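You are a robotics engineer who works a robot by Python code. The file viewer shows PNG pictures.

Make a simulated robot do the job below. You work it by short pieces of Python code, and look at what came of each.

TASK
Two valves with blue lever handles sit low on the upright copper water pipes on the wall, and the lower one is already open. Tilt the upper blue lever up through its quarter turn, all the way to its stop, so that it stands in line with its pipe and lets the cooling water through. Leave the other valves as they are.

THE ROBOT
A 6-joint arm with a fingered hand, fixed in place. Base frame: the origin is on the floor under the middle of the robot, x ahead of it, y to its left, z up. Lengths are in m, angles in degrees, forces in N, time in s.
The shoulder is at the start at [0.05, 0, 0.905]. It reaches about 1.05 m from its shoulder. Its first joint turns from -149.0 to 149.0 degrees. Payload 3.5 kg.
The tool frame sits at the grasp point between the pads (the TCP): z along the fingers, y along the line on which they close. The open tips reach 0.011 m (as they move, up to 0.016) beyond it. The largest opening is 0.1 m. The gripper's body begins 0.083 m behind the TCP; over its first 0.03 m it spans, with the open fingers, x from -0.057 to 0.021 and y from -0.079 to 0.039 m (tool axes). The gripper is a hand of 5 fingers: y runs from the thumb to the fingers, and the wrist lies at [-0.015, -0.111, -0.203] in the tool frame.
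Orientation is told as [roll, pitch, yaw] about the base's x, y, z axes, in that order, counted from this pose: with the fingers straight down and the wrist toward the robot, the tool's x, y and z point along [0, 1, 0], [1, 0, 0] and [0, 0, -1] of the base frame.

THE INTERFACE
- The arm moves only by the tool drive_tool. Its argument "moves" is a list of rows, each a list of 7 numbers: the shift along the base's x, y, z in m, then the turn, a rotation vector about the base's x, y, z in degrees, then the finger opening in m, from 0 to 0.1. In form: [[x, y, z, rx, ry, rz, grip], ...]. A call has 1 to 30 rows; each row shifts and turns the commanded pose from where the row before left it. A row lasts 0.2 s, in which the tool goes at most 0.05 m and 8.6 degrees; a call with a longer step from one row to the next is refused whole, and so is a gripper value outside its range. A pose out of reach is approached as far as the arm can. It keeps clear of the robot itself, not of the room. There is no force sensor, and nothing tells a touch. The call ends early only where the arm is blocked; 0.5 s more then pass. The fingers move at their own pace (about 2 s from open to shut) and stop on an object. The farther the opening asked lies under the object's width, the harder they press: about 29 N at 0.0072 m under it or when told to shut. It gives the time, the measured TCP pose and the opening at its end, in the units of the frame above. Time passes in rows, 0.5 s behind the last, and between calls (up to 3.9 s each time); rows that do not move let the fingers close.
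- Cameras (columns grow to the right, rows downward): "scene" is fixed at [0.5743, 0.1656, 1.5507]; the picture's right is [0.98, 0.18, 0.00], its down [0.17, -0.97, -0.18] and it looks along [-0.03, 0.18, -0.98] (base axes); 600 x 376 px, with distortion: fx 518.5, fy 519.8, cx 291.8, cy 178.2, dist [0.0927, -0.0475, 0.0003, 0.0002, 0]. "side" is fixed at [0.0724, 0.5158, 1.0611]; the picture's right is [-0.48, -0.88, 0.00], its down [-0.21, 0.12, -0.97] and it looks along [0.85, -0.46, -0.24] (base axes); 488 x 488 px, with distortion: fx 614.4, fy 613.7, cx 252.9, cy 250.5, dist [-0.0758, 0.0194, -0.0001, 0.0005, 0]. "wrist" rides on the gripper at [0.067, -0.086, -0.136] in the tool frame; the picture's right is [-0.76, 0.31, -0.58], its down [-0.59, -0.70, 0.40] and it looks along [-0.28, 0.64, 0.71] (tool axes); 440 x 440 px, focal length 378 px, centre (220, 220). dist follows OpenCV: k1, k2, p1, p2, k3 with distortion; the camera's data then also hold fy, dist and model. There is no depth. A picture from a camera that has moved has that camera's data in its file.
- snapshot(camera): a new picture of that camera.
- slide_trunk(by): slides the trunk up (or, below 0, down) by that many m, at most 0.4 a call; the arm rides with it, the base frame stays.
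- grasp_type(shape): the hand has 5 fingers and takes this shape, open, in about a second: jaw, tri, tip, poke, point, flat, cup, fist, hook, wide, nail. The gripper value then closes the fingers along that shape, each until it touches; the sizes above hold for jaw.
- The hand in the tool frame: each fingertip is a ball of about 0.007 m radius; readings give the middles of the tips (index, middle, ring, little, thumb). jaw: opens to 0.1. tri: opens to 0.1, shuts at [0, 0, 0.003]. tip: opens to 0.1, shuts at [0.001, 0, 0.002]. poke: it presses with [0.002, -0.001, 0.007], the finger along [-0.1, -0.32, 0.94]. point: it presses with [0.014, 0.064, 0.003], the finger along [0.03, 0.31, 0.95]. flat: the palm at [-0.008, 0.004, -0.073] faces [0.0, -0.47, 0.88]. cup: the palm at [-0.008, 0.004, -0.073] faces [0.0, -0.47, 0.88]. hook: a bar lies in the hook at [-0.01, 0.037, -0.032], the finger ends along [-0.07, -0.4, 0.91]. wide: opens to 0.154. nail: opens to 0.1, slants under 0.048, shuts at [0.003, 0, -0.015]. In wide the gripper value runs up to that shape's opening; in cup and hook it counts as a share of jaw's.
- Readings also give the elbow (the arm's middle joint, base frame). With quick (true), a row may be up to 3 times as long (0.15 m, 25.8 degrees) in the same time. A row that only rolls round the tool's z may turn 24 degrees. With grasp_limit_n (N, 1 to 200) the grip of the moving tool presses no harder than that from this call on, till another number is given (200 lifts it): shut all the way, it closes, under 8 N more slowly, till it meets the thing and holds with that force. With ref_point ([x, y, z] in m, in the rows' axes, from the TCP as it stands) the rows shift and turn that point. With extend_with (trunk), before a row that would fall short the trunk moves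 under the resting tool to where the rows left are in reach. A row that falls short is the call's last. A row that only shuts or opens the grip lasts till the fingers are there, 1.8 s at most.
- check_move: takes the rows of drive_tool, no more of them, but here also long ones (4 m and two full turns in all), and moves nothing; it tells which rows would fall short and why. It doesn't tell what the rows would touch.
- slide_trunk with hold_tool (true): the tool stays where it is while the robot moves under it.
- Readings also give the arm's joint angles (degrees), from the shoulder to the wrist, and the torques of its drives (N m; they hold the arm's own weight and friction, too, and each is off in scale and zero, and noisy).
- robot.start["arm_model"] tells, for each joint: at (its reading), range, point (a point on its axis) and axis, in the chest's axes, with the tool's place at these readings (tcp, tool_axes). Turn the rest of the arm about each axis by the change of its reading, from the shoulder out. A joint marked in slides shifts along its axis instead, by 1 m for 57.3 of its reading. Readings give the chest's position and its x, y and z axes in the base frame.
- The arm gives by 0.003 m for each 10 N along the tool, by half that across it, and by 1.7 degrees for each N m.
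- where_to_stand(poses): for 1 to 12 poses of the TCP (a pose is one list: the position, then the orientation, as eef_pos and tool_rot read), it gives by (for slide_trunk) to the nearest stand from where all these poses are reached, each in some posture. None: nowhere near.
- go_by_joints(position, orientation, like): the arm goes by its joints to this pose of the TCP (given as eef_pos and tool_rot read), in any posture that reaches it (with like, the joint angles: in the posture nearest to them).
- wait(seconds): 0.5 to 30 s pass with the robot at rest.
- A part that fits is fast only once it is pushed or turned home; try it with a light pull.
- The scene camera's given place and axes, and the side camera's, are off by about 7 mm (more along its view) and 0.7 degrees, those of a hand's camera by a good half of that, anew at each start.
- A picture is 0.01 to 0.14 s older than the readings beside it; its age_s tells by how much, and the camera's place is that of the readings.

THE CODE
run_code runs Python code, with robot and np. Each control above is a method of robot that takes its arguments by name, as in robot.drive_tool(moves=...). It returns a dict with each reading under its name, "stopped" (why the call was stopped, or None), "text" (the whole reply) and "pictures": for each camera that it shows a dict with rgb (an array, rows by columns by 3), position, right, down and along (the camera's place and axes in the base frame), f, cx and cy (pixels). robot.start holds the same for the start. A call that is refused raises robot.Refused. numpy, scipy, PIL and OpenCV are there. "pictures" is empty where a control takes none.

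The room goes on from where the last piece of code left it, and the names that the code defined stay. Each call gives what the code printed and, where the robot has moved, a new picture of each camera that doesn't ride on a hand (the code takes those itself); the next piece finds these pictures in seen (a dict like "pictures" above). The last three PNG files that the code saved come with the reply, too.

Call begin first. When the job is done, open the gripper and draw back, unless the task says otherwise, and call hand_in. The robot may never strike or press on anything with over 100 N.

Request:
begin()

```text
The code runs in /workdir/runs/start0.
time_s: 0.0
eef_pos: [0.736, 0.1049, 0.9951]
tool_rot: [-0.1, -0.1, 0.0]
grip_width: 0.0998
shape: jaw
fingertips: [[0.0061, 0.0555, 0.0], [-0.0103, 0.0574, 0.0042], [-0.028, 0.0561, -0.0006], [-0.0424, 0.0531, -0.021], [-0.0006, -0.0584, 0.0028]]
joint angles: [-8.8, 116.8, 0.0, 9.8, -5.4, -80.2, 8.0]
joint torques: [-0.63, 16.88, 1.48, 11.59, 0.1, 0.85, -0.17]
elbow: [0.536, 0.0744, 1.1525]
trunk travel left (down, up): [-0.4, 0.31]
chest position: [0.0007, 0.0001, 0.9049]
chest axes: [[1.0, 0.0002, -0.0008], [-0.0002, 1.0, -0.0009], [0.0008, 0.0009, 1.0]]
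at 0 s; pictures: scene, side
```

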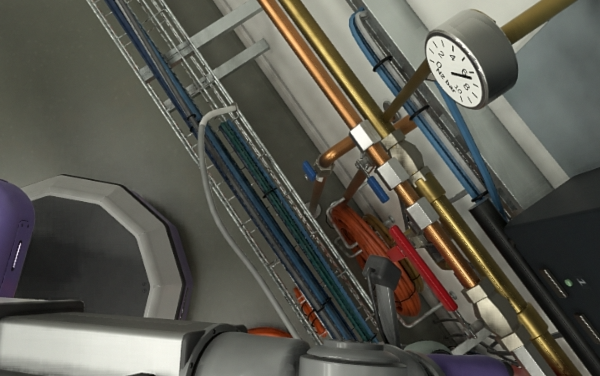

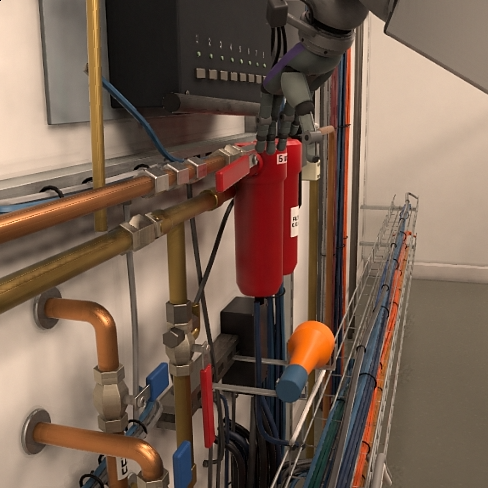

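```python
import numpy as np, cv2
from PIL import Image
print({k:(v if k not in('pictures',) else list(v.keys())) for k,v in robot.start.items()})
def save(p,name,scale=2,crop=None):
    im=Image.fromarray(p['rgb'])
    if crop: im=im.crop(crop)
    im=im.resize((int(im.width*scale),int(im.height*scale)),Image.LANCZOS); im.save(name)
for c in ['scene','side','wrist']:
    r=robot.snapshot(camera=c)
    p=r['pictures'][c]
    print(c,{k:v for k,v in p.items() if k!='rgb'})
    save(p,c+'.png',2.2)
```

```text
{'stopped': None, 'text': 'time_s: 0.0\neef_pos: [0.736, 0.1049, 0.9951]\ntool_rot: [-0.1, -0.1, 0.0]\ngrip_width: 0.0998\nshape: jaw\nfingertips: [[0.0061, 0.0555, 0.0], [-0.0103, 0.0574, 0.0042], [-0.028, 0.0561, -0.0006], [-0.0424, 0.0531, -0.021], [-0.0006, -0.0584, 0.0028]]\njoint angles: [-8.8, 116.8, 0.0, 9.8, -5.4, -80.2, 8.0]\njoint torques: [-0.63, 16.88, 1.48, 11.59, 0.1, 0.85, -0.17]\nelbow: [0.536, 0.0744, 1.1525]\ntrunk travel left (down, up): [-0.4, 0.31]\nchest position: [0.0007, 0.0001, 0.9049]\nchest axes: [[1.0, 0.0002, -0.0008], [-0.0002, 1.0, -0.0009], [0.0008, 0.0009, 1.0]]', 'time_s': 0.0, 'eef_pos': [0.736, 0.1049, 0.9951], 'tool_rot': [-0.1, -0.1, 0.0], 'grip_width': 0.0998, 'shape': 'jaw', 'fingertips': [[0.0061, 0.0555, 0.0], [-0.0103, 0.0574, 0.0042], [-0.028, 0.0561, -0.0006], [-0.0424, 0.0531, -0.021], [-0.0006, -0.0584, 0.0028]], 'joint angles': [-8.8, 116.8, 0.0, 9.8, -5.4, -80.2, 8.0], 'joint torques': [-0.63, 16.88, 1.48, 11.59, 0.1, 0.85, -0.17], 'elbow': [0.536, 0.0744, 1.1525], 'trunk travel left (down, up)': [-0.4, 0.31], 'chest position': [0.0007, 0.0001, 0.9049], 'chest axes': [[1.0, 0.0002, -0.0008], [-0.0002, 1.0, -0.0009], [0.0008, 0.0009, 1.0]], 'pictures': ['scene', 'wrist', 'side'], 'arm_model': {'at': [-8.8, 116.83, 0.0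, 9.8, -5.37, -80.18, 7.99], 'range': [[-147.0, 147.0], [38.0, 138.0], [0.0, 0.0], [0.0, 19.0], [-164.0, 164.0], [-115.0, 115.0], [-172.0, 172.0]], 'point': [[0.0494, -0.0007, -0.1296], [0.0493, -0.0008, 0.0004], [0.3666, 0.0482, 0.1631], [0.535, 0.0742, 0.2495], [0.535, 0.0742, 0.2495], [0.6232, 0.0878, 0.2947], [0.6623, 0.0878, 0.2429]], 'axis': [[0.0008, 0.0009, -1.0], [0.1529, -0.9882, -0.0007], [0.0, 0.0, 0.0], [0.8815, 0.1361, 0.4522], [0.8815, 0.1361, 0.4522], [0.1105, -0.9904, 0.0827], [0.6027, 0.0006, -0.798]], 'slides': [False, False, False, True, False, False, False], 'tcp': [0.7346, 0.103, 0.0919], 'tool_axes': [[0.0005, 1.0, 0.0011], [1.0, -0.0005, 0.0011], [0.0011, 0.0011, -1.0]]}}
scene {'position': array([0.5743, 0.1656, 1.5507]), 'right': array([0.984 , 0.1781, 0.    ]), 'down': array([ 0.175 , -0.9673, -0.1834]), 'along': array([-0.0327,  0.1805, -0.983 ]), 'f': 518.5, 'cx': 291.8, 'cy': 178.2, 'fy': 519.8, 'dist': array([ 0.0927, -0.0475,  0.0003,  0.0002,  0.    ]), 'model': 'radial', 'age_s': 0.034}
side {'position': array([0.0724, 0.5158, 1.0611]), 'right': array([-0.4776, -0.8786,  0.    ]), 'down': array([-0.2123,  0.1154, -0.9704]), 'along': array([ 0.8525, -0.4635, -0.2417]), 'f': 614.4, 'cx': 252.9, 'cy': 250.5, 'fy': 613.7, 'dist': array([-0.0758,  0.0194, -0.0001,  0.0005,  0.    ]), 'model': 'radial', 'age_s': 0.037}
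wrist {'position': array([0.6497, 0.1715, 1.1308]), 'right': array([ 0.3063, -0.7567,  0.5776]), 'down': array([-0.7032, -0.5889, -0.3986]), 'along': array([ 0.6417, -0.284 , -0.7124]), 'f': 378.2, 'cx': 220.0, 'cy': 220.0, 'age_s': 0.032}
at 0 s; pictures: scene.png, side.png, wrist.png
```

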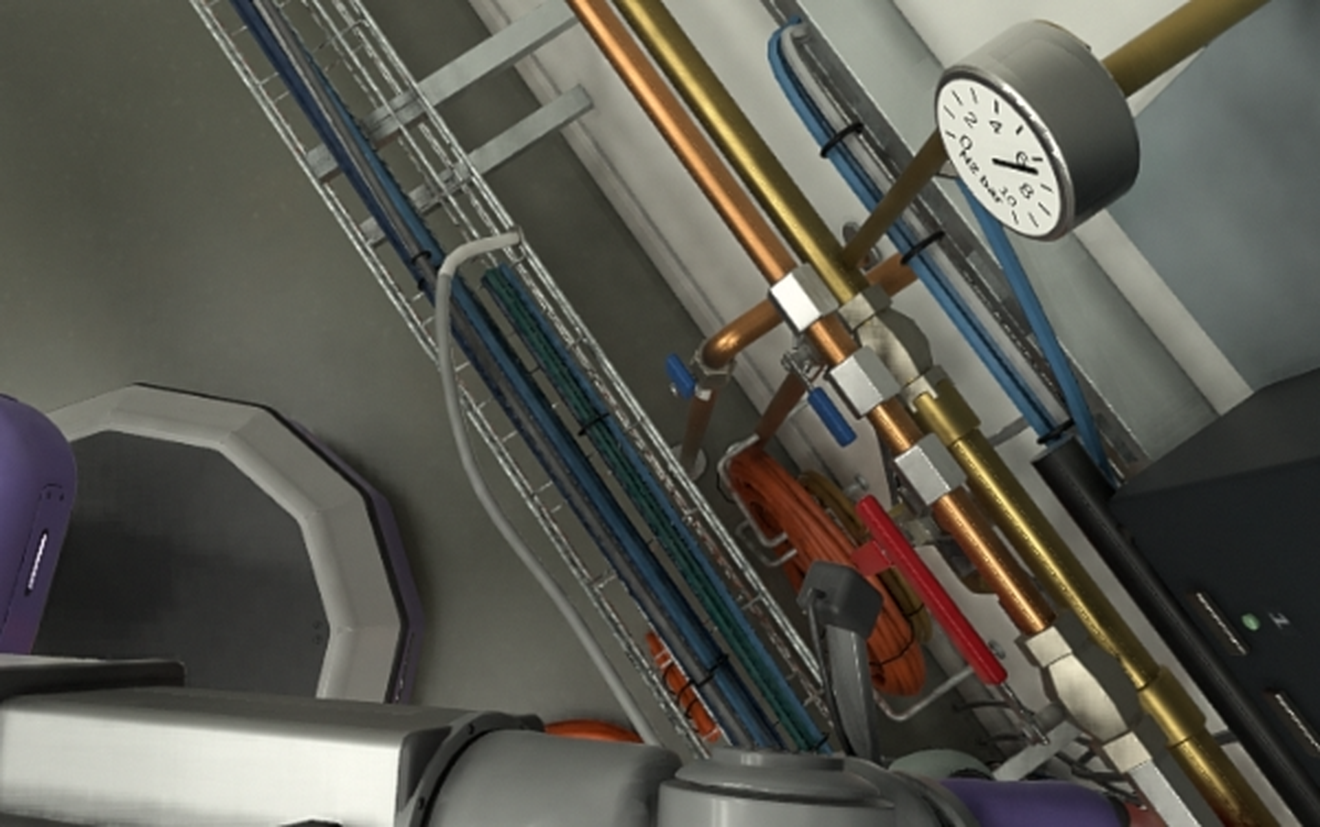

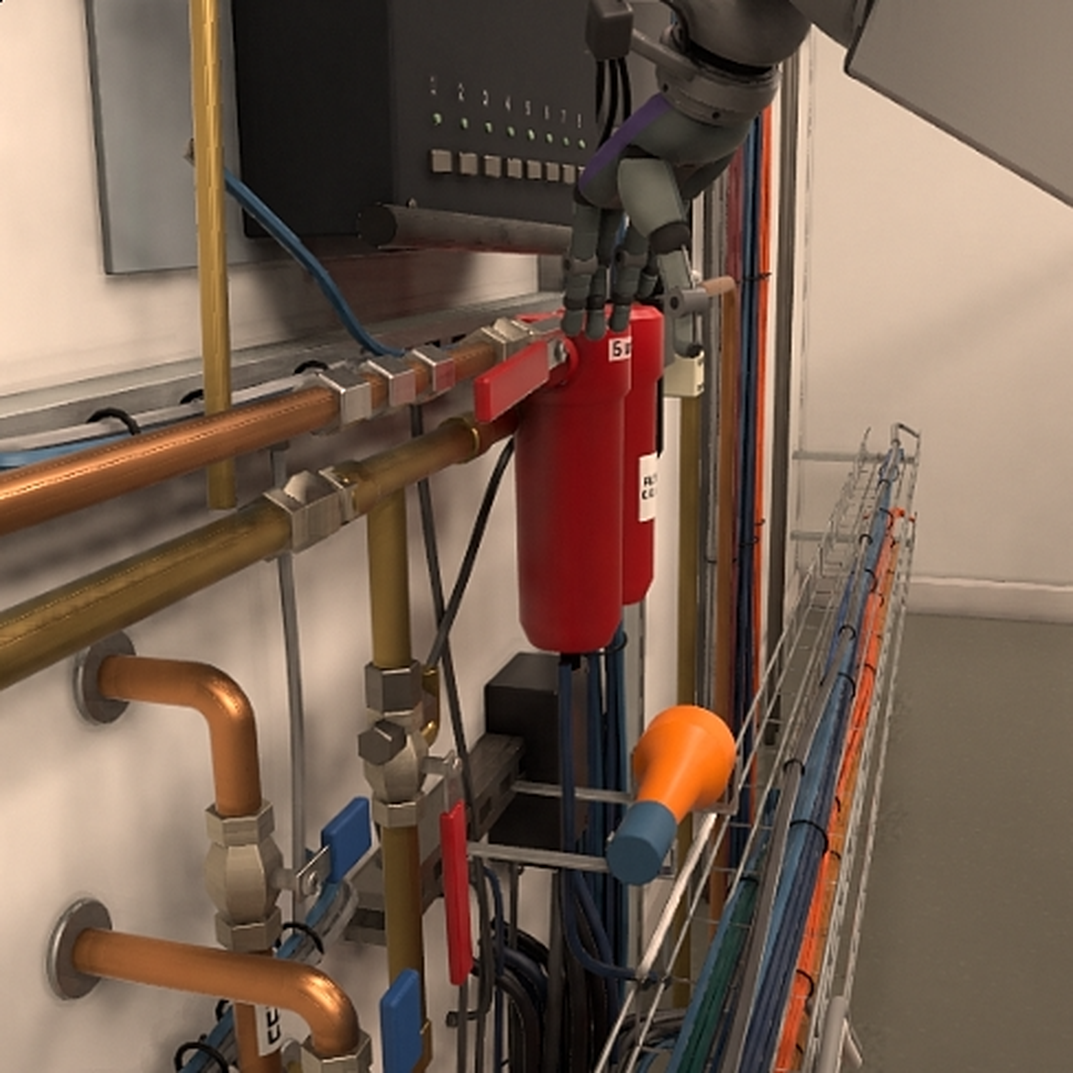

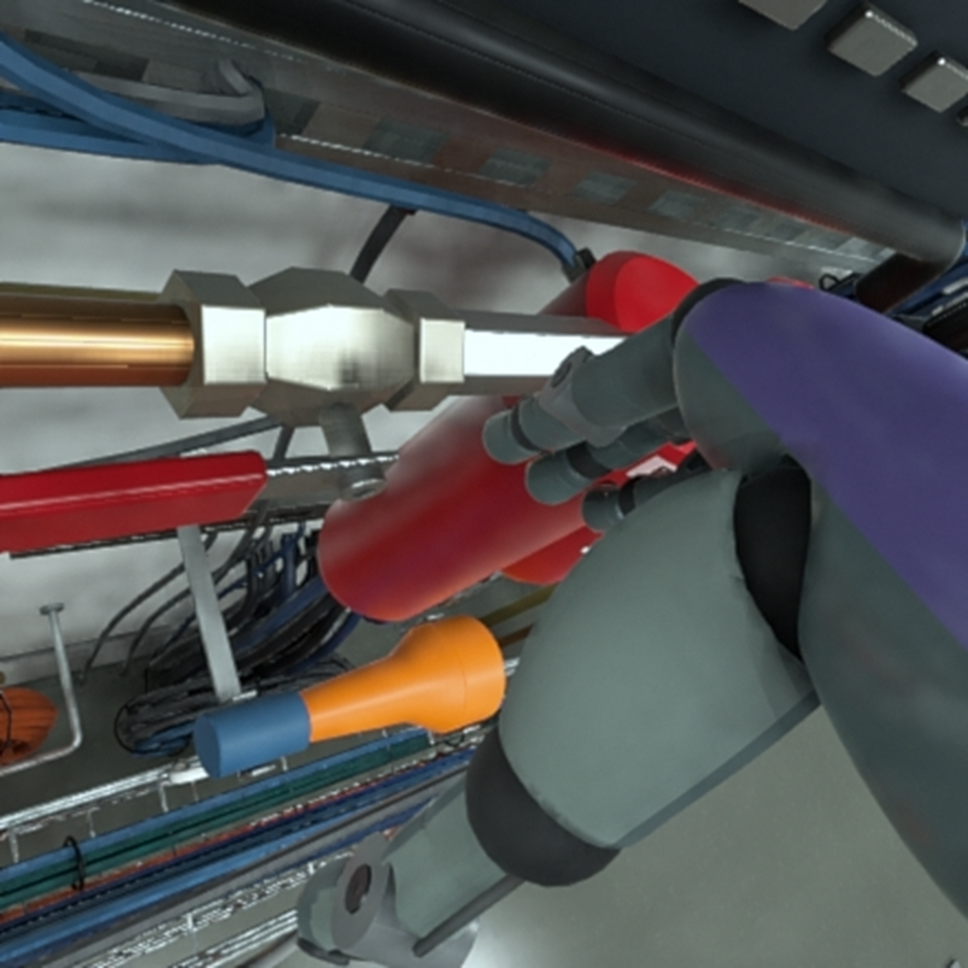

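```python
S0={c:robot.snapshot(camera=c)['pictures'][c] for c in ['scene','side','wrist']}
from PIL import ImageDraw
def zoom(p,name,box,scale,grid=10):
    im=Image.fromarray(p['rgb']).crop(box)
    im=im.resize((int(im.width*scale),int(im.height*scale)),Image.BICUBIC)
    d=ImageDraw.Draw(im)
    for x in range((box[0]//grid+1)*grid,box[2],grid):
        X=(x-box[0]+.5)*scale; d.line([(X,0),(X,8)],fill=(255,255,0)); d.text((X-8,10),str(x),fill=(255,255,0))
    for y in range((box[1]//grid+1)*grid,box[3],grid):
        Y=(y-box[1]+.5)*scale; d.line([(0,Y),(8,Y)],fill=(255,255,0)); d.text((10,Y-5),str(y),fill=(255,255,0))
    im.save(name)
zoom(S0['scene'],'a.png',(280,110,440,270),6)
zoom(S0['side'],'b.png',(20,270,240,488),4.5)
def ray(p,u,v):
    K=np.array([[p['f'],0,p['cx']],[0,p.get('fy',p['f']),p['cy']],[0,0,1.]])
    d=np.array(p.get('dist',np.zeros(5)),float)
    x,y=cv2.undistortPoints(np.array([[[u,v]]],float),K,d)[0,0]
    r=x*np.array(p['right'])+y*np.array(p['down'])+np.array(p['along'])
    return np.array(p['position']),r/np.linalg.norm(r)
def proj(p,X):
    K=np.array([[p['f'],0,p['cx']],[0,p.get('fy',p['f']),p['cy']],[0,0,1.]])
    d=np.array(p.get('dist',np.zeros(5)),float)
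    R=np.array([p['right'],p['down'],p['along']])
    Xc=(np.atleast_2d(X)-np.array(p['position']))@R.T
    return cv2.projectPoints(Xc,np.zeros(3),np.zeros(3),K,d)[0][:,0,:]
def tri(*obs):
    A=np.zeros((3,3));b=np.zeros(3);rs=[]
    for p,u,v in obs:
        o,r=ray(p,u,v);M=np.eye(3)-np.outer(r,r);A+=M;b+=M@o;rs.append((o,M))
    X=np.linalg.solve(A,b)
    return X,[float(np.linalg.norm(M@(X-o))) for o,M in rs]
```

```text
at 0 s; pictures: a.png, b.png
```

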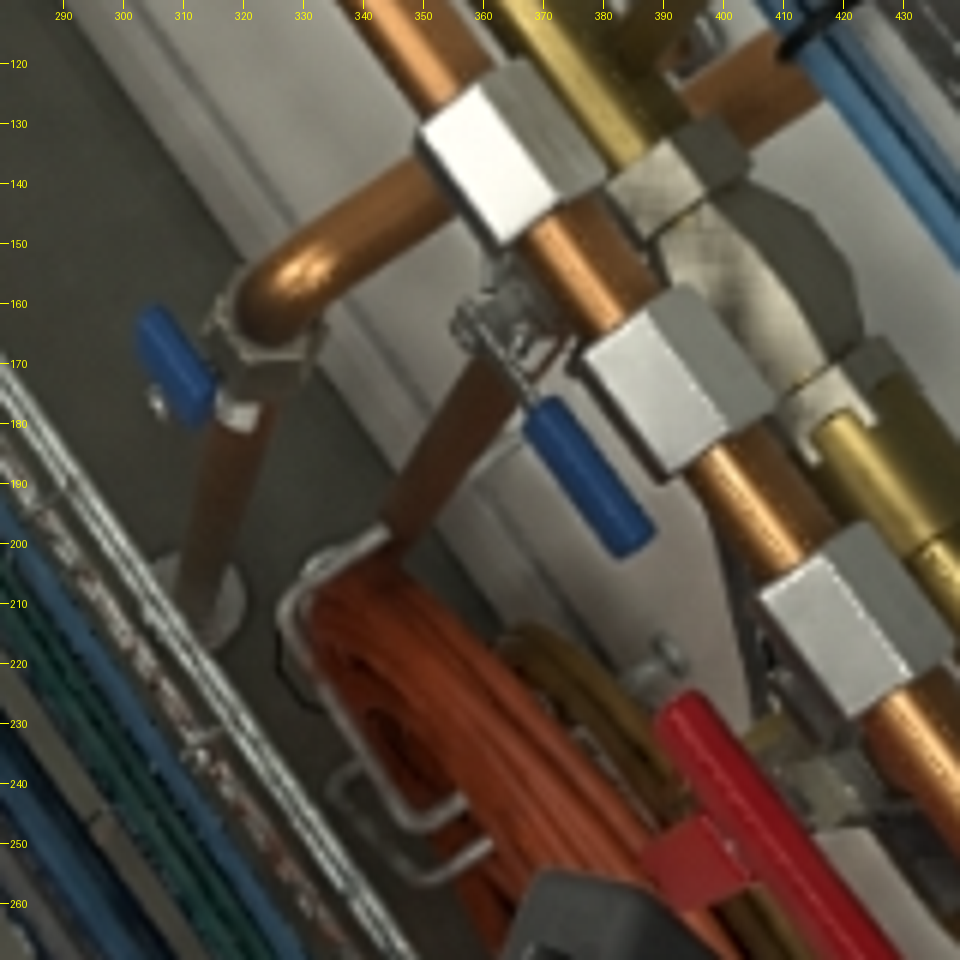

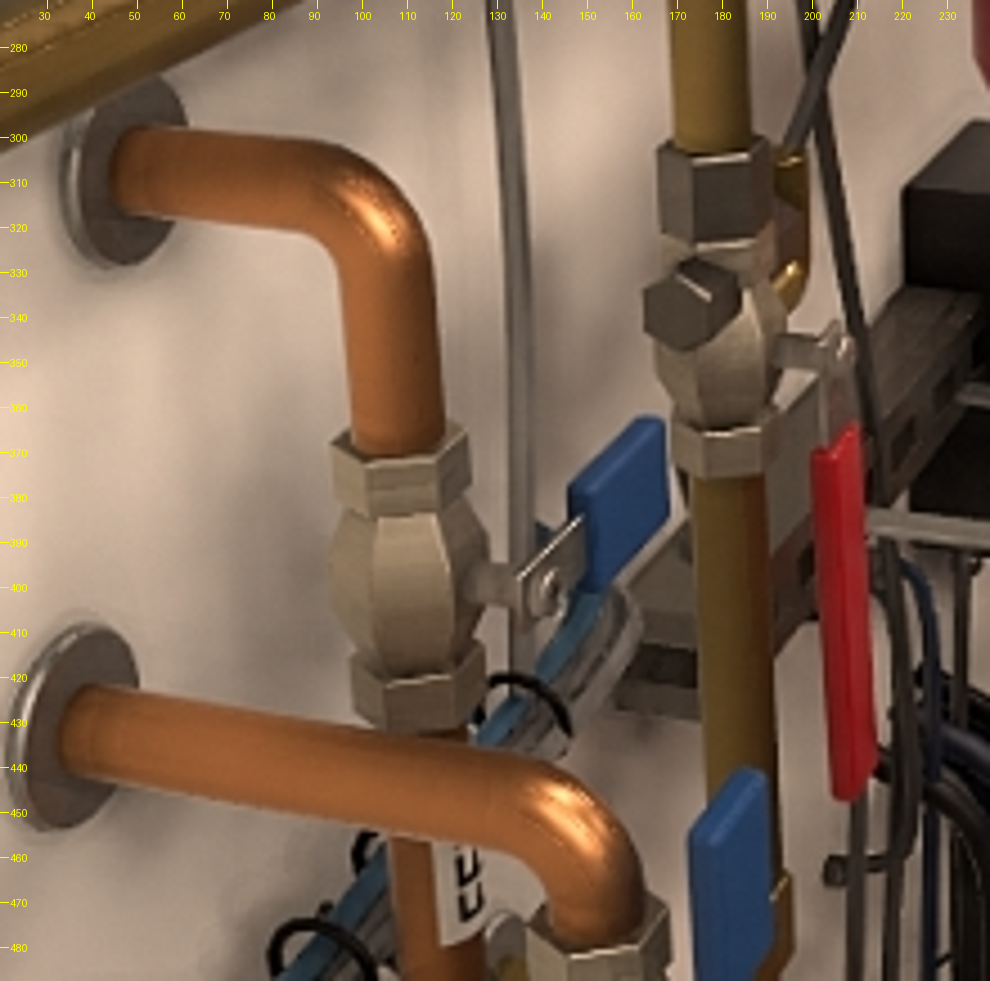

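```python
sc,sd,wr=S0['scene'],S0['side'],S0['wrist']
np.set_printoptions(precision=4,suppress=True)
def T(n,*o):
    X,e=tri(*o);print(n,X,np.round(e,4));return X
nut=T('nut',(sc,356.5,164),(sd,142,401))
tip=T('tip top',(sc,385.5,199.5),(sd,164,362.5))
root=T('blue root top',(sc,369.5,177),(sd,149,377))
low=T('lower lever top',(sc,308,167),(sd,181,447))
redend=T('red horiz end top',(sc,392,227),(sd,219,171))
rednut=T('red horiz nut',(sc,461,337),(sd,255,160),(wr,166,221))
h1=T('hex1',(sc,365,134),(sd,156,180))
h2=T('hex2',(sc,392,172),(sd,177,173))
h3=T('hex3',(sc,422,213),(sd,195,167))
e1=T('elbow lower',(sc,327,158),(sd,148,450))
fl=T('torch end',(sd,289,391),(wr,95,338))
fl2=T('torch head',(sd,312,342),(wr,215,304))
print(robot.start['arm_model'])
```

```text
nut [0.6408 0.3459 0.7555] [0.0064 0.0064]
tip top [0.6924 0.2988 0.7681] [0.0038 0.0038]
blue root top [0.663  0.3279 0.7691] [0.0046 0.0046]
lower lever top [0.5669 0.3322 0.7372] [0.0058 0.0058]
red horiz end top [0.6712 0.2341 0.9851] [0.0021 0.0021]
red horiz nut [0.7586 0.1383 0.9845] [0.002  0.0012 0.0008]
hex1 [0.6247 0.3265 0.988 ] [0.0065 0.0065]
hex2 [0.6607 0.2901 0.9883] [0.0056 0.0056]
hex3 [0.6992 0.2523 0.9883] [0.0043 0.0043]
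elbow lower [0.5952 0.3555 0.725 ] [0.0052 0.0052]
torch end [0.8056 0.0597 0.6232] [0.0051 0.0051]
torch head [ 0.9515 -0.0846  0.6225] [0.0018 0.0018]
{'at': [-8.8, 116.83, 0.0, 9.8, -5.37, -80.18, 7.99], 'range': [[-147.0, 147.0], [38.0, 138.0], [0.0, 0.0], [0.0, 19.0], [-164.0, 164.0], [-115.0, 115.0], [-172.0, 172.0]], 'point': [[0.0494, -0.0007, -0.1296], [0.0493, -0.0008, 0.0004], [0.3666, 0.0482, 0.1631], [0.535, 0.0742, 0.2495], [0.535, 0.0742, 0.2495], [0.6232, 0.0878, 0.2947], [0.6623, 0.0878, 0.2429]], 'axis': [[0.0008, 0.0009, -1.0], [0.1529, -0.9882, -0.0007], [0.0, 0.0, 0.0], [0.8815, 0.1361, 0.4522], [0.8815, 0.1361, 0.4522], [0.1105, -0.9904, 0.0827], [0.6027, 0.0006, -0.798]], 'slides': [False, False, False, True, False, False, False], 'tcp': [0.7346, 0.103, 0.0919], 'tool_axes': [[0.0005, 1.0, 0.0011], [1.0, -0.0005, 0.0011], [0.0011, 0.0011, -1.0]]}
at 0 s; pictures: none, as the robot has not moved
```

```python
from scipy.spatial.transform import Rotation as Rot
from scipy.optimize import least_squares
A=np.array([1,-1,0])/2**.5; D=np.array([1,1,0])/2**.5; U=np.array([0,0,1.])
W=np.array([A,D,U])  # base->wall
def w(X): return W@np.array(X)
def b(x): return W.T@np.array(x)
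for n,X in dict(nut=nut,tip=tip,root=root,low=low,redend=redend,rednut=rednut,h1=h1,h3=h3,e1=e1,fl=fl,fl2=fl2).items(): print(n,w(X))
R0=np.array([[0,1,0],[1,0,0],[0,0,-1.]]).T
def Rtool(rpy): return Rot.from_euler('xyz',rpy,degrees=True).as_matrix()@R0
def rpy(R): return Rot.from_matrix(R@R0.T).as_euler('xyz',degrees=True)
am=robot.start['arm_model']
def fk(q,ch=0.905):
    R=np.eye(3);t=np.zeros(3);pts=[]
    for i in range(7):
        ax=np.array(am['axis'][i]);p=np.array(am['point'][i]);dq=q[i]-am['at'][i]
        pts.append(R@p+t+[0,0,ch])
        if np.linalg.norm(ax)<.5: continue
        ax=ax/np.linalg.norm(ax)
        if am['slides'][i]: t=t+R@ax*dq/57.3
        else:
            Ri=Rot.from_rotvec(ax*np.radians(dq)).as_matrix()
            t=t+R@(p-Ri@p);R=R@Ri
    return R@np.array(am['tcp'])+t+[0,0,ch],R@np.array(am['tool_axes']).T,pts
def ik(P,R,q0,ch):
    idx=[0,1,3,4,5,6]
    def f(x):
        q=np.zeros(7);q[idx]=x;p,r,_=fk(q,ch)
        return np.r_[(p-P)*300,Rot.from_matrix(r@R.T).as_rotvec()*57.3]
    s=least_squares(f,np.array(q0,float)[idx]);q=np.zeros(7);q[idx]=s.x
    return q,s.cost
# rays of tray features
def atz(p,u,v,z):
    o,r=ray(p,u,v);return w(o+r*(z-o[2])/r[2])
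def atd(p,u,v,d):
    o,r=ray(p,u,v);return w(o+r*(d-o@D)/(r@D))
for z in (0.5,0.55,0.6,0.65):
    print(z,'scene tray near/far',atz(sc,200,165,z),atz(sc,290,175,z),'side near/far',atz(sd,375,460,z),atz(sd,290,460,z))
zoom(sd,'b.png',(230,180,440,488),3.2,20)
zoom(sc,'a.png',(60,0,420,376),2.7,20)
```

```text
nut [0.2085 0.6977 0.7555]
tip [0.2783 0.7009 0.7681]
root [0.237  0.7007 0.7691]
low [0.166  0.6357 0.7372]
redend [0.3091 0.6401 0.9851]
rednut [0.4386 0.6342 0.9845]
h1 [0.2109 0.6727 0.988 ]
h3 [0.316  0.6728 0.9883]
e1 [0.1695 0.6722 0.725 ]
fl [0.5275 0.6119 0.6232]
fl2 [0.7326 0.613  0.6225]
0.5 scene tray near/far [-0.0029  0.4949  0.5   ] [0.1202 0.6357 0.5   ] side near/far [0.5692 0.473  0.5   ] [0.532 0.604 0.5  ]
0.55 scene tray near/far [0.011  0.4962 0.55  ] [0.1283 0.6303 0.55  ] side near/far [0.4906 0.4679 0.55  ] [0.4567 0.5873 0.55  ]
0.6 scene tray near/far [0.0248 0.4976 0.6   ] [0.1363 0.625  0.6   ] side near/far [0.4119 0.4628 0.6   ] [0.3813 0.5705 0.6   ]
0.65 scene tray near/far [0.0387 0.4989 0.65  ] [0.1443 0.6196 0.65  ] side near/far [0.3332 0.4577 0.65  ] [0.306  0.5537 0.65  ]
at 0 s; pictures: b.png, a.png
```

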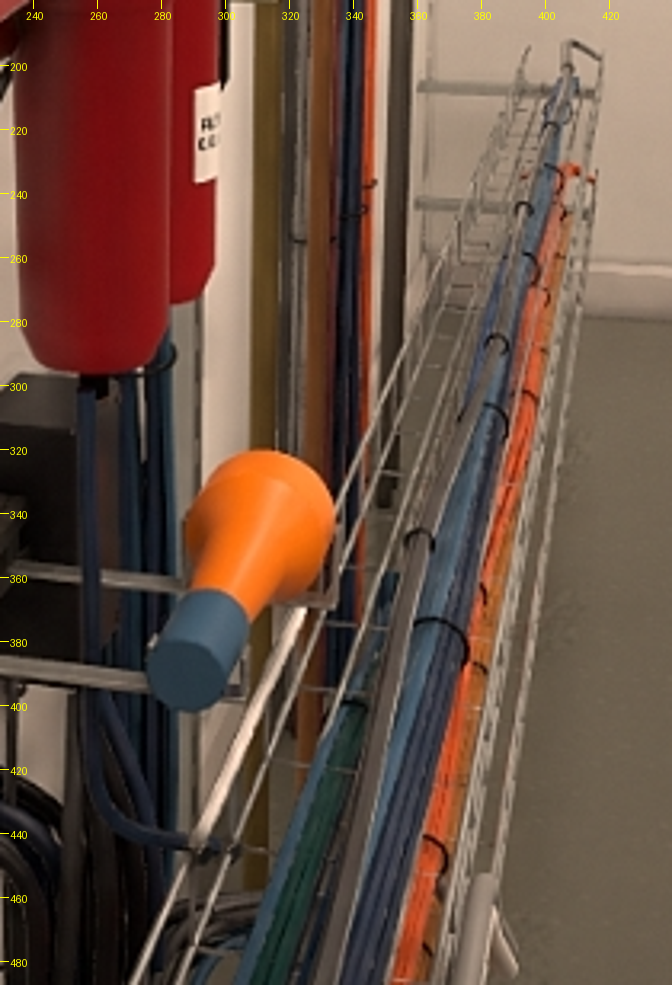

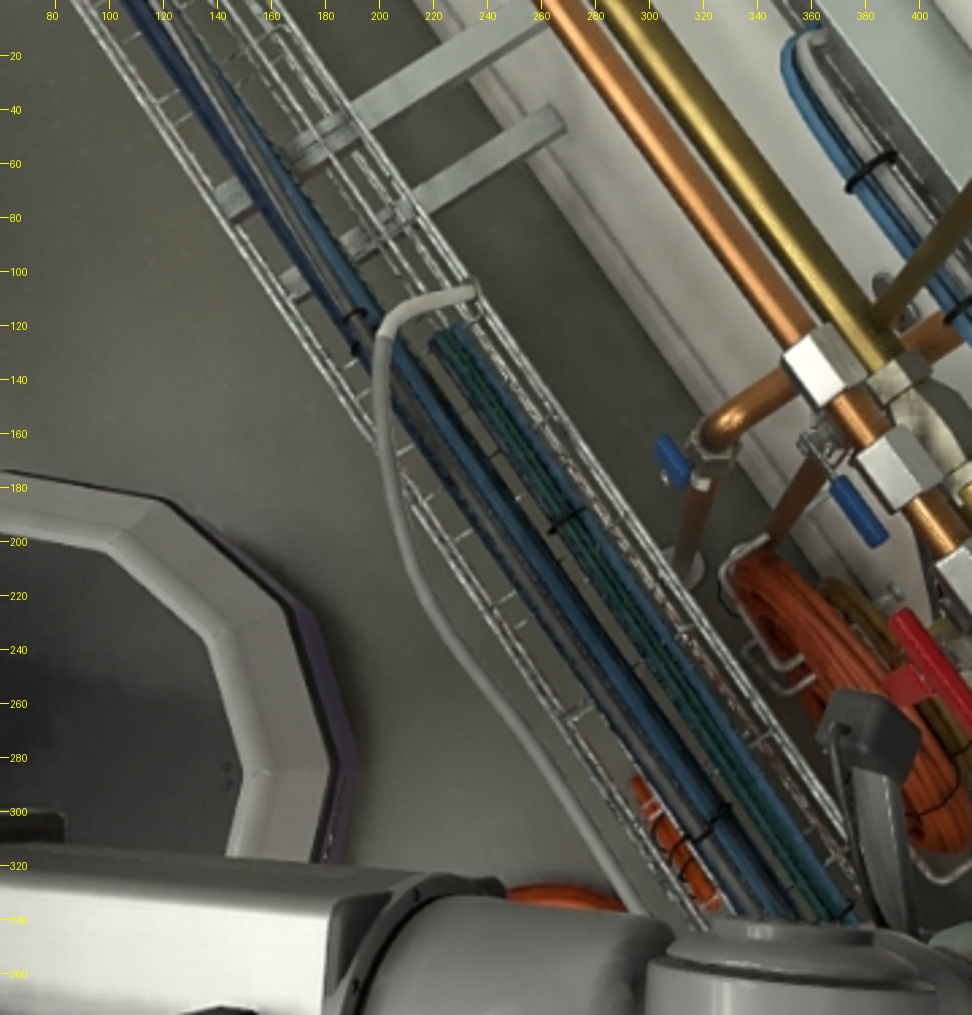

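```python
PIV=np.array([0.2085,0.700,0.7565])
def lever_pose(th,r=0.055,phi=0,dd=0,piv=None,off=0,roll=None):
    piv=PIV if piv is None else piv
    t=np.radians(th);er=np.array([np.cos(t),0,np.sin(t)]);et=np.array([-np.sin(t),0,np.cos(t)]);d=np.array([0,1.,0])
    P=piv+r*er+dd*d+off*et
    if roll is not None:
        t=np.radians(roll);er=np.array([np.cos(t),0,np.sin(t)]);et=np.array([-np.sin(t),0,np.cos(t)])
    z=d*np.cos(np.radians(phi))-er*np.sin(np.radians(phi));y=-et;x=np.cross(y,z)
    return b(P),W.T@np.array([x,y,z]).T
for phi in (0,15):
  for ch in (0.62,0.7,0.8,0.905,1.0,1.1,1.2):
    print('phi',phi,'ch',ch)
    q=np.array([-20,90,0,3,0,-40,0.])
    for th,dd in [(0,-.1),(0,-.05),(0,0),(30,0),(60,0),(93,0),(93,-.05)]:
        P,R=lever_pose(th,phi=phi,dd=dd);q,c=ik(P,R,q,ch);print('  ',th,dd,np.round(q,1),round(c,3))
```

```text
phi 0 ch 0.62
   0 -0.1 [-14.6 120.4   0.    0.5  24.9 -73.2 152.9] 0.0
   0 -0.05 [-17.7 118.    0.    2.7  22.9 -69.9 154.5] 0.0
   0 0 [-20.3 115.8   0.    4.9  21.2 -67.1 155.9] 0.0
   30 0 [-26.8 117.3   0.    3.9  -2.5 -58.9 146.7] 0.0
   60 0 [-33.2 115.5   0.    2.5 -27.9 -47.8 141. ] 0.0
   93 0 [-37.6 110.    0.    1.  -61.5 -34.2 143.3] 0.0
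   93 -0.05 [-36.8 112.1   0.   -1.7 -57.8 -34.6 139.2] 0.0
phi 0 ch 0.7
   0 -0.1 [-14.6 111.6   0.   -1.6  26.4 -65.3 148.8] 0.0
   0 -0.05 [-17.7 109.8   0.    0.8  24.4 -62.4 150.9] 0.0
   0 0 [-20.3 108.1   0.    3.2  22.7 -59.9 152.7] 0.0
   30 0 [-26.8 109.4   0.    2.1  -2.7 -51.  147.1] 0.0
   60 0 [-33.2 107.1   0.    0.9 -32.3 -40.6 147. ] 0.0
   93 0 [-37.6 100.9   0.   -0.3 -74.8 -30.8 159. ] 0.0
   93 -0.05 [-36.7 102.1   0.   -3.1 -72.2 -30.3 156.2] 0.0
phi 0 ch 0.8
   0 -0.1 [-14.6  99.    0.   -3.1  29.9 -54.2 141.9] 0.0
   0 -0.05 [-17.7  98.2   0.   -0.6  27.7 -52.  144.8] 0.0
   0 0 [-20.3  97.5   0.    1.9  25.7 -50.2 147.3] 0.0
   30 0 [-26.8  98.4   0.    0.7  -3.3 -39.9 147.9] 0.0
   60 0 [-33.2  95.5   0.   -0.3 -42.  -31.3 159. ] 0.0
   93 0 [-37.6  88.7   0.   -0.8 -95.8 -29.7 183.2] 0.0
   93 -0.05 [-36.7  88.6   0.   -3.6 -96.2 -28.9 183.7] 0.0
phi 0 ch 0.905
   0 -0.1 [-14.6  84.8   0.   -3.3  36.9 -42.3 131.5] 0.0
   0 -0.05 [-17.7  85.3   0.   -0.8  34.  -40.9 135.7] 0.0
   0 0 [-20.3  85.7   0.    1.8  31.4 -39.8 139.4] 0.0
   30 0 [-26.8  86.1   0.    0.5  -4.6 -27.7 149.4] 0.0
   60 0 [-33.2  82.9   0.   -0.2 -61.4 -23.3 180.8] 0.0
   93 0 [ -37.6   76.1    0.     0.  -115.8  -33.2  206.6] 0.0
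   93 -0.05 [ -36.7   74.5    0.    -2.7 -118.8  -33.2  209.8] 0.0
phi 0 ch 1.0
   0 -0.1 [-14.6  72.4   0.   -2.2  47.7 -33.1 117.8] 0.0
   0 -0.05 [-17.7  74.    0.    0.2  43.6 -32.  123.8] 0.0
   0 0 [-20.3  75.4   0.    2.7  39.8 -31.4 129. ] 0.0
   30 0 [-26.8  75.3   0.    1.4  -7.3 -16.9 152.4] 0.0
   60 0 [-33.2  71.9   0.    1.  -88.1 -20.3 209.4] 0.0
   93 0 [ -37.6   65.7    0.     1.8 -128.   -38.8  221.6] 0.0
   93 -0.05 [ -36.7   63.2    0.    -0.7 -131.4  -39.7  225.5] 0.0
phi 0 ch 1.1
   0 -0.1 [-14.6  61.    0.    0.   64.4 -26.6  98.7] 0.0
   0 -0.05 [-17.7  63.3   0.    2.3  58.9 -25.3 106.4] 0.0
   0 0 [-20.3  65.4   0.    4.6  53.6 -24.5 113.5] 0.0
   30 0 [-26.8  64.9   0.    3.3 -18.3  -6.7 163.5] 0.0
   60 0 [ -33.2   61.7    0.     3.2 -114.1  -22.3  237.2] 0.0
   93 0 [ -37.6   56.3    0.     4.6 -135.8  -45.   232.1] 0.0
   93 -0.05 [ -36.7   53.3    0.     2.3 -138.8  -46.8  235.7] 0.0
phi 0 ch 1.2
   0 -0.1 [-14.5  51.6   0.    3.2  83.6 -24.   77.5] 0.0
   0 -0.05 [-17.7  54.3   0.    5.2  78.2 -22.   85.4] 0.0
   0 0 [-20.3  56.8   0.    7.4  72.1 -20.5  93.5] 0.0
   30 0 [-26.8  56.    0.    6.1  40.2   3.2 105.2] 0.0
   60 0 [-33.2  53.1   0.    6.3  50.   26.9  74.7] 0.0
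   93 0 [-37.6  48.7   0.    8.1  39.5  50.8  59. ] 0.0
   93 -0.05 [-36.7  45.4   0.    6.   37.   52.9  62.2] 0.0
phi 15 ch 0.62
   0 -0.1 [ -9.  118.6   0.    2.   38.9 -81.3 136.4] 0.0
   0 -0.05 [-12.4 116.6   0.    4.1  37.1 -77.8 137.5] 0.0
   0 0 [-15.3 114.7   0.    6.3  35.6 -74.7 138.5] 0.0
   30 0 [-22.  118.8   0.    5.6  11.7 -68.8 128.6] 0.0
   60 0 [-30.2 119.4   0.    4.2 -13.9 -59.6 121.3] 0.0
   93 0 [-38.  115.4   0.    2.3 -44.7 -46.9 118.6] 0.0
   93 -0.05 [-37.2 117.9   0.   -0.3 -42.2 -48.2 115.5] 0.0
phi 15 ch 0.7
   0 -0.1 [ -9.  110.3   0.    0.1  40.  -74.8 130.9] 0.0
   0 -0.05 [-12.4 108.7   0.    2.4  38.4 -71.5 132.5] 0.0
   0 0 [-15.3 107.3   0.    4.7  37.  -68.8 133.9] 0.0
   30 0 [-22.  111.4   0.    3.7  12.4 -61.5 126.9] 0.0
   60 0 [-30.2 111.7   0.    2.2 -15.2 -52.1 123.6] 0.0
   93 0 [-38.  106.9   0.    0.6 -51.2 -41.2 127.7] 0.0
   93 -0.05 [-37.2 108.8   0.   -2.1 -48.8 -41.8 124.7] 0.0
phi 15 ch 0.8
   0 -0.1 [ -9.   98.4   0.   -1.3  42.8 -65.9 122.6] 0.0
   0 -0.05 [-12.4  97.7   0.    1.   41.4 -63.1 124.9] 0.0
   0 0 [-15.3  97.1   0.    3.5  40.  -60.8 126.9] 0.0
   30 0 [-22.  101.    0.    2.   14.  -51.4 124.1] 0.0
   60 0 [-30.2 100.8   0.    0.6 -18.1 -41.7 127.9] 0.0
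   93 0 [-38.   95.2   0.   -0.5 -63.9 -34.9 143.7] 0.0
   93 -0.05 [-37.2  95.8   0.   -3.3 -62.5 -34.4 142.1] 0.0
phi 15 ch 0.905
   0 -0.1 [ -9.   85.2   0.   -1.5  48.  -56.6 111.9] 0.0
   0 -0.05 [-12.4  85.6   0.    0.9  46.5 -54.4 115. ] 0.0
   0 0 [-15.3  85.9   0.    3.3  45.  -52.5 117.8] 0.0
   30 0 [-22.   89.3   0.    1.5  17.1 -40.1 119.7] 0.0
   60 0 [-30.2  88.4   0.    0.1 -24.3 -30.1 135.5] 0.0
   93 0 [-38.   82.4   0.   -0.4 -83.  -31.1 166.3] 0.0
   93 -0.05 [-37.2  81.5   0.   -3.2 -84.4 -30.2 167.8] 0.0
phi 15 ch 1.0
   0 -0.1 [ -9.   73.6   0.   -0.5  54.9 -49.4 100.5] 0.0
   0 -0.05 [-12.4  74.9   0.    1.8  53.1 -47.5 104.5] 0.0
   0 0 [-15.3  76.1   0.    4.2  51.4 -46.  108.1] 0.0
   30 0 [-22.   78.7   0.    2.1  22.2 -30.1 113.5] 0.0
   60 0 [-30.2  77.3   0.    0.8 -36.2 -20.5 148.6] 0.0
   93 0 [ -38.    71.4    0.     0.9 -101.1  -31.5  187.5] 0.0
   93 -0.05 [ -37.2   69.4    0.    -1.8 -104.9  -31.2  191.6] 0.0
phi 15 ch 1.1
   0 -0.1 [ -8.9  62.7   0.    1.6  63.8 -43.8  87.6] 0.0
   0 -0.05 [-12.4  64.7   0.    3.8  61.9 -42.   92.3] 0.0
   0 0 [-15.3  66.5   0.    6.   59.8 -40.5  96.6] 0.0
   30 0 [-22.   68.3   0.    3.7  32.2 -20.8 102.4] 0.0
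   60 0 [-30.2  66.6   0.    2.6 -63.5 -13.4 177. ] 0.0
   93 0 [ -38.    61.2    0.     3.2 -116.   -34.8  205.2] 0.0
   93 -0.05 [ -37.2   58.5    0.     0.7 -120.4  -35.5  210.1] 0.0
phi 15 ch 1.2
   0 -0.1 [ -8.9  53.6   0.    4.7  73.2 -40.4  75. ] 0.0
   0 -0.05 [-12.4  56.    0.    6.6  71.4 -38.5  79.8] 0.0
   0 0 [-15.2  58.1   0.    8.7  69.2 -36.9  84.5] 0.0
   30 0 [-22.   59.2   0.    6.2  51.7 -14.   82. ] 0.0
   60 0 [-30.2  57.4   0.    5.3  75.2  12.3  39.3] 0.0
   93 0 [-38.   52.7   0.    6.3  54.2  39.2  37.4] 0.0
   93 -0.05 [-37.2  49.6   0.    4.1  50.3  40.6  41.9] 0.0
at 0 s; pictures: none, as the robot has not moved
```

```python
last=robot.start
CMD=[np.array(last['eef_pos']),Rtool(last['tool_rot'])]
GR=0.1
def rows_for(poses,grip=None,step=0.03,ang=6,start=None):
    P,R=start or CMD;rows=[]
    for it in poses:
        P1,R1=it[0],it[1];g=it[2] if len(it)>2 else (GR if grip is None else grip)
        rv=Rot.from_matrix(R1@R.T).as_rotvec(degrees=True);dp=P1-P
        n=max(1,int(np.ceil(max(np.linalg.norm(dp)/step,np.linalg.norm(rv)/ang)-1e-6)))
        rows+=[[*(dp/n),*(rv/n),g]]*n;P,R=P1,R1
    return [[float(x) for x in r] for r in rows],(P,R)
def show(r):
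    print('t',r['time_s'],'stopped',r['stopped'],'wall',w(r['eef_pos']),'rot',r['tool_rot'],'grip',r['grip_width'],'\n q',r['joint angles'],'tau',r['joint torques'],'chest',r['chest position'][2])
def go(poses,grip=None,step=0.03,ang=6,**kw):
    global last,GR
    if grip is not None: GR=grip
    rows,end=rows_for(poses,None,step,ang)
    for i in range(0,len(rows),30):
        last=robot.drive_tool(moves=rows[i:i+30],**kw)
        if last['stopped']:
            print(last['text']);sync();return last
    CMD[0],CMD[1]=end;show(last)
    print(' err',W@(np.array(last['eef_pos'])-CMD[0]),Rot.from_matrix(Rtool(last['tool_rot'])@CMD[1].T).as_rotvec(degrees=True)@W.T)
    return last
def sync():
    CMD[0],CMD[1]=np.array(last['eef_pos']),Rtool(last['tool_rot'])
def jpath(qa,qb,ch,n):
    return [fk(np.array(qa)+(np.array(qb)-np.array(qa))*s,ch)[:2] for s in np.linspace(0,1,n+1)[1:]]
q0=np.array(am['at']);q1=q0.copy();q1[0]=8;q1[3]=4;q1[1]=118
ps=jpath(q0,q1,0.905,8)
for P,R in ps: print(w(P))
rows,_=rows_for(ps)
print(robot.check_move(moves=rows)['text'])
go(ps)
```

```text
[0.4596 0.5678 0.9929]
[0.4715 0.5432 0.9888]
[0.4821 0.5184 0.9847]
[0.4915 0.4936 0.9805]
[0.4997 0.4687 0.9763]
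[0.5068 0.4439 0.972 ]
[0.5127 0.4192 0.9677]
[0.5174 0.3947 0.9633]
every row is in reach
fingertips at the last pose, as now bent (base frame): [[0.699, -0.098, 0.965], [0.696, -0.115, 0.961], [0.691, -0.131, 0.965], [0.682, -0.144, 0.986], [0.589, -0.071, 0.96]]
t 2.3 stopped None wall [0.5151 0.3946 0.9634] rot [0.2, -1.0, -17.0] grip 0.0998 
 q [8.2, 118.3, 0.0, 3.9, -5.3, -80.5, 8.0] tau [-0.89, 13.92, 1.65, 13.04, 0.02, 0.71, -0.13] chest 0.9049
 err [-0.0023 -0.      0.0001] [-0.1425  0.1532 -0.1693]
at 2 s; pictures: scene, side
```

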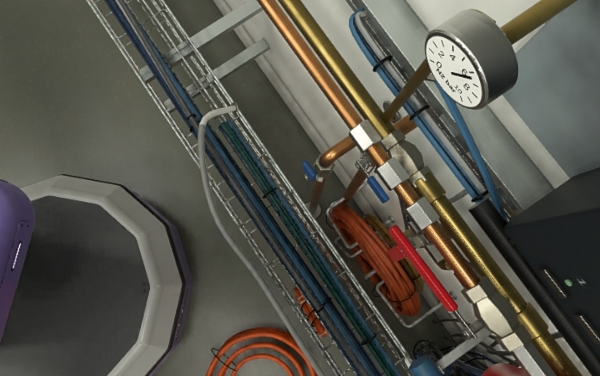

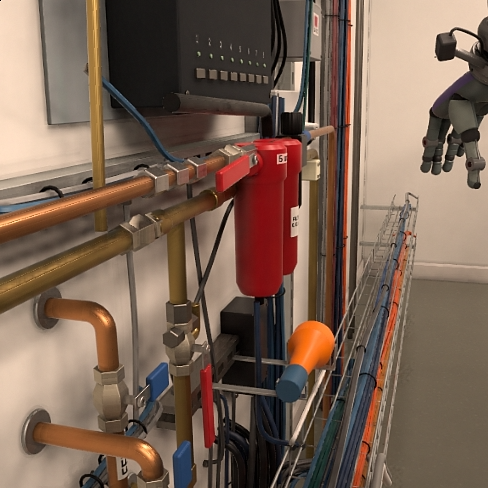

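```python
S1={c:seen[c] for c in seen}
HP=np.array([[0.006,0.066,0.01],[-0.05,0.06,-0.01],[0,-0.068,0.01],[0.067,-0.086,-0.136],[-0.015,-0.111,-0.203]])
q2=np.array([8,111,0,1.5,40,-75,131.])
ps=jpath(q1,q2,0.905,20)
for P,R in ps[1::2]:
    X=np.array([w(P+R@h) for h in HP]);print(w(P),'max d',X[:,1].max().round(3),'zmin',X[:,2].min().round(3),'cam',X[3])
rows,_=rows_for(ps,ang=8)
print(len(rows),robot.check_move(moves=rows[:30])['text'])
```

```text
[0.5044 0.4156 0.9584] max d 0.446 zmin 0.949 cam [0.4126 0.4221 1.1063]
[0.4922 0.4352 0.9563] max d 0.459 zmin 0.941 cam [0.4201 0.4288 1.1149]
[0.4811 0.4531 0.9567] max d 0.471 zmin 0.927 cam [0.43   0.4315 1.1219]
[0.4712 0.4691 0.9588] max d 0.482 zmin 0.915 cam [0.4417 0.4304 1.1262]
[0.4627 0.4829 0.9622] max d 0.493 zmin 0.906 cam [0.4545 0.4261 1.1268]
[0.4555 0.4945 0.9662] max d 0.509 zmin 0.9 cam [0.4673 0.4193 1.1229]
[0.4495 0.504  0.9701] max d 0.52 zmin 0.899 cam [0.4791 0.4107 1.1143]
[0.4445 0.5115 0.9734] max d 0.527 zmin 0.901 cam [0.4887 0.4012 1.101 ]
[0.4399 0.5172 0.9758] max d 0.531 zmin 0.907 cam [0.4951 0.3917 1.0835]
[0.4355 0.5214 0.9771] max d 0.532 zmin 0.911 cam [0.4973 0.3828 1.0628]
20 every row is in reach
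fingertips at the last pose, as now bent (base frame): [[0.681, 0.055, 0.923], [0.672, 0.07, 0.921], [0.658, 0.08, 0.921], [0.632, 0.077, 0.924], [0.678, 0.062, 1.036]]
at 2 s; pictures: scene, side
```

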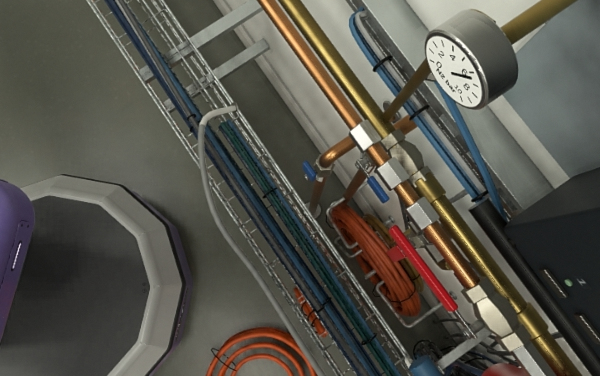

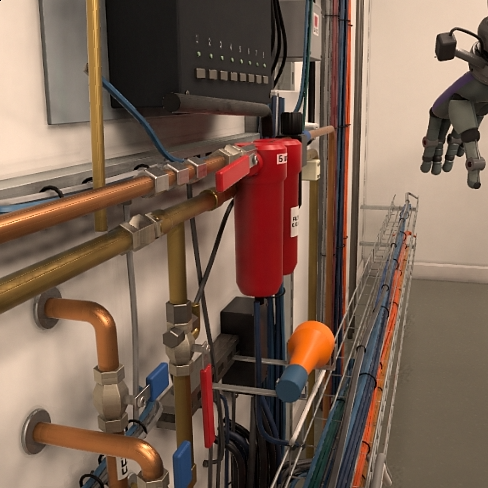

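```python
go(ps,ang=8)
last=robot.slide_trunk(by=-0.12);show(last);sync()
V=[]
def wshot(name='w.png'):
    p=robot.snapshot(camera='wrist')['pictures']['wrist'];V.append(p);save(p,name,2.2);print('view',len(V)-1,w(p['position']));return p
wshot()
```

```text
t 7.4 stopped None wall [0.4362 0.5206 0.9776] rot [139.6, 89.5, 2.6] grip 0.0998 
 q [8.3, 111.2, 0.0, 1.4, 40.2, -75.2, 131.1] tau [0.48, 13.43, 1.26, 9.57, 0.99, 0.64, -0.23] chest 0.9049
 err [ 0.0007 -0.0008  0.0005] [ 0.0474  0.0782 -0.0865]
t 9.4 stopped None wall [0.4364 0.5194 0.8585] rot [138.4, 89.5, 1.3] grip 0.0998 
 q [8.3, 111.3, 0.0, 1.5, 40.2, -75.3, 131.1] tau [-0.01, 13.83, 1.2, 9.13, 0.93, 0.69, -0.21] chest 0.7861
view 0 [0.4965 0.3809 0.9458]
at 9 s; pictures: scene, side, w.png
```

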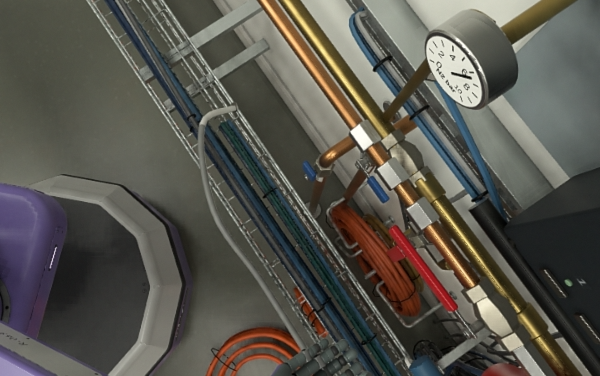

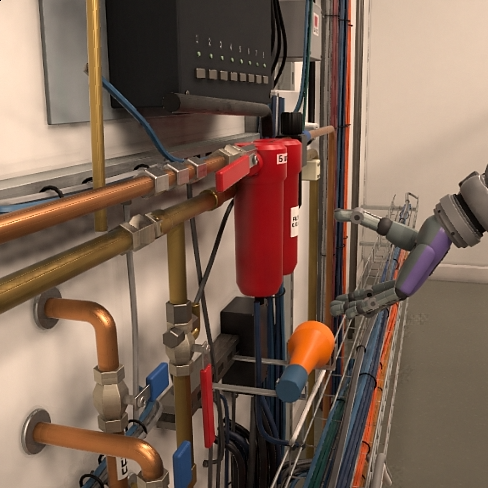

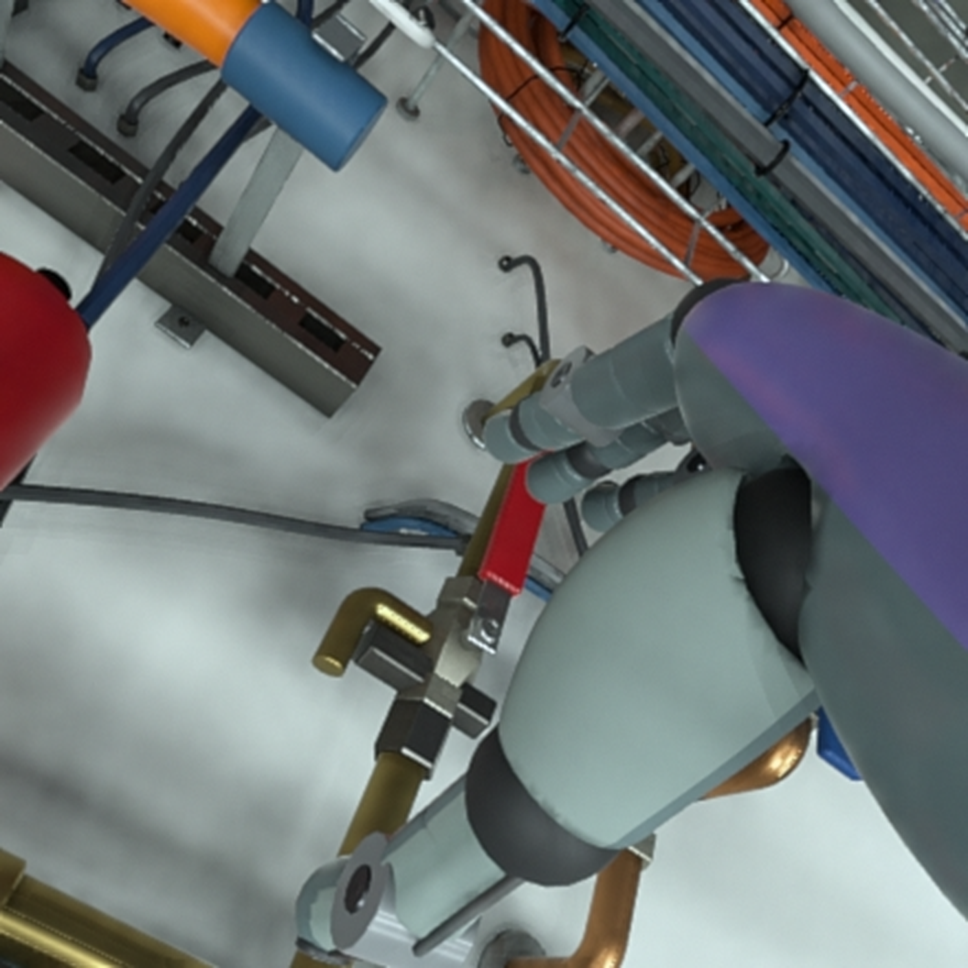

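```python
Rn=Rtool(last['tool_rot']);Pn=np.array(last['eef_pos']);p=V[-1]
CAMt=Rn.T@(p['position']-Pn);CAMR=np.array([p['right'],p['down'],p['along']])@Rn
def camat(P,R):
    r=CAMR@R.T;return dict(position=P+R@CAMt,right=r[0],down=r[1],along=r[2],f=378.2,cx=220.,cy=220.)
KP=np.array([b(PIV),b(PIV+[0.07,0,0])])
q=np.array(last['joint angles'])
for pos,phi,roll in [((0.29,0.57,0.80),15,0),((0.28,0.58,0.7565),15,0),((0.25,0.58,0.80),15,0),((0.22,0.58,0.82),25,0),((0.25,0.58,0.82),30,0),((0.2,0.57,0.85),15,10)]:
    _,R=lever_pose(roll,phi=phi);P=b(pos)
    print(pos,phi,proj(camat(P,R),KP).round().tolist(),[ (ch,np.round(ik(P,R,q,ch)[0],1).tolist()) for ch in (0.62,0.7)])
```

```text
(0.29, 0.57, 0.8) 15 [[174.0, 322.0], [114.0, 271.0]] [(0.62, [-4.0, 123.1, 0.0, 3.0, 41.5, -87.5, 135.9]), (0.7, [-4.0, 115.3, 0.0, 0.7, 42.0, -81.6, 130.7])]
(0.28, 0.58, 0.7565) 15 [[151.0, 365.0], [80.0, 312.0]] [(0.62, [-5.8, 118.9, 0.0, 1.7, 40.7, -83.3, 134.4]), (0.7, [-5.8, 110.5, 0.0, -0.2, 41.7, -77.0, 128.7])]
(0.25, 0.58, 0.8) 15 [[149.0, 292.0], [81.0, 233.0]] [(0.62, [-8.9, 124.1, 0.0, 2.2, 38.5, -85.6, 139.8]), (0.7, [-8.9, 116.2, 0.0, -0.2, 39.2, -79.4, 134.7])]
(0.22, 0.58, 0.82) 25 [[115.0, 230.0], [50.0, 155.0]] [(0.62, [-9.2, 125.3, 0.0, 3.3, 44.2, -91.8, 134.5]), (0.7, [-9.2, 117.7, 0.0, 0.9, 44.3, -86.3, 129.3])]
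(0.25, 0.58, 0.82) 30 [[127.0, 248.0], [73.0, 178.0]] [(0.62, [-5.1, 123.3, 0.0, 4.9, 48.9, -95.8, 128.0]), (0.7, [-5.1, 116.0, 0.0, 2.6, 48.5, -91.0, 122.5])]
(0.2, 0.57, 0.85) 15 [[140.0, 221.0], [87.0, 149.0]] [(0.62, [-16.5, 132.1, 0.0, 2.0, 27.1, -87.4, 141.8]), (0.7, [-16.5, 124.8, 0.0, -0.8, 27.4, -80.9, 138.4])]
at 9 s; pictures: none, as the robot has not moved
```

```python
last=robot.slide_trunk(by=-0.11,hold_tool=True);show(last);sync()
_,R=lever_pose(0,phi=15)
ps=[(b((0.29,0.565,0.81)),R)]
print(robot.check_move(moves=rows_for(ps)[0])['text'])
go(ps,step=0.025)
wshot('w1.png')
```

```text
t 11.7 stopped None wall [0.4364 0.5197 0.8582] rot [137.2, 89.4, 0.3] grip 0.0998 
 q [8.3, 121.8, 0.0, 4.3, 38.9, -83.4, 138.0] tau [-0.67, 13.23, 1.33, 13.42, 0.86, 0.76, -0.27] chest 0.676
every row is in reach
fingertips at the last pose, as now bent (base frame): [[0.61, 0.193, 0.755], [0.597, 0.205, 0.753], [0.581, 0.21, 0.753], [0.557, 0.199, 0.757], [0.606, 0.198, 0.868]]
t 13.5 stopped None wall [0.2884 0.5655 0.8085] rot [-15.3, 89.7, -135.6] grip 0.0998 
 q [-3.5, 119.1, 0.0, 1.3, 41.7, -84.7, 133.2] tau [0.15, 12.92, 1.34, 12.26, 1.0, 0.6, -0.24] chest 0.676
 err [-0.0016  0.0005 -0.0015] [-0.3     0.0024 -0.3   ]
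view 1 [0.3886 0.4513 0.894 ]
at 14 s; pictures: scene, side, w1.png
```

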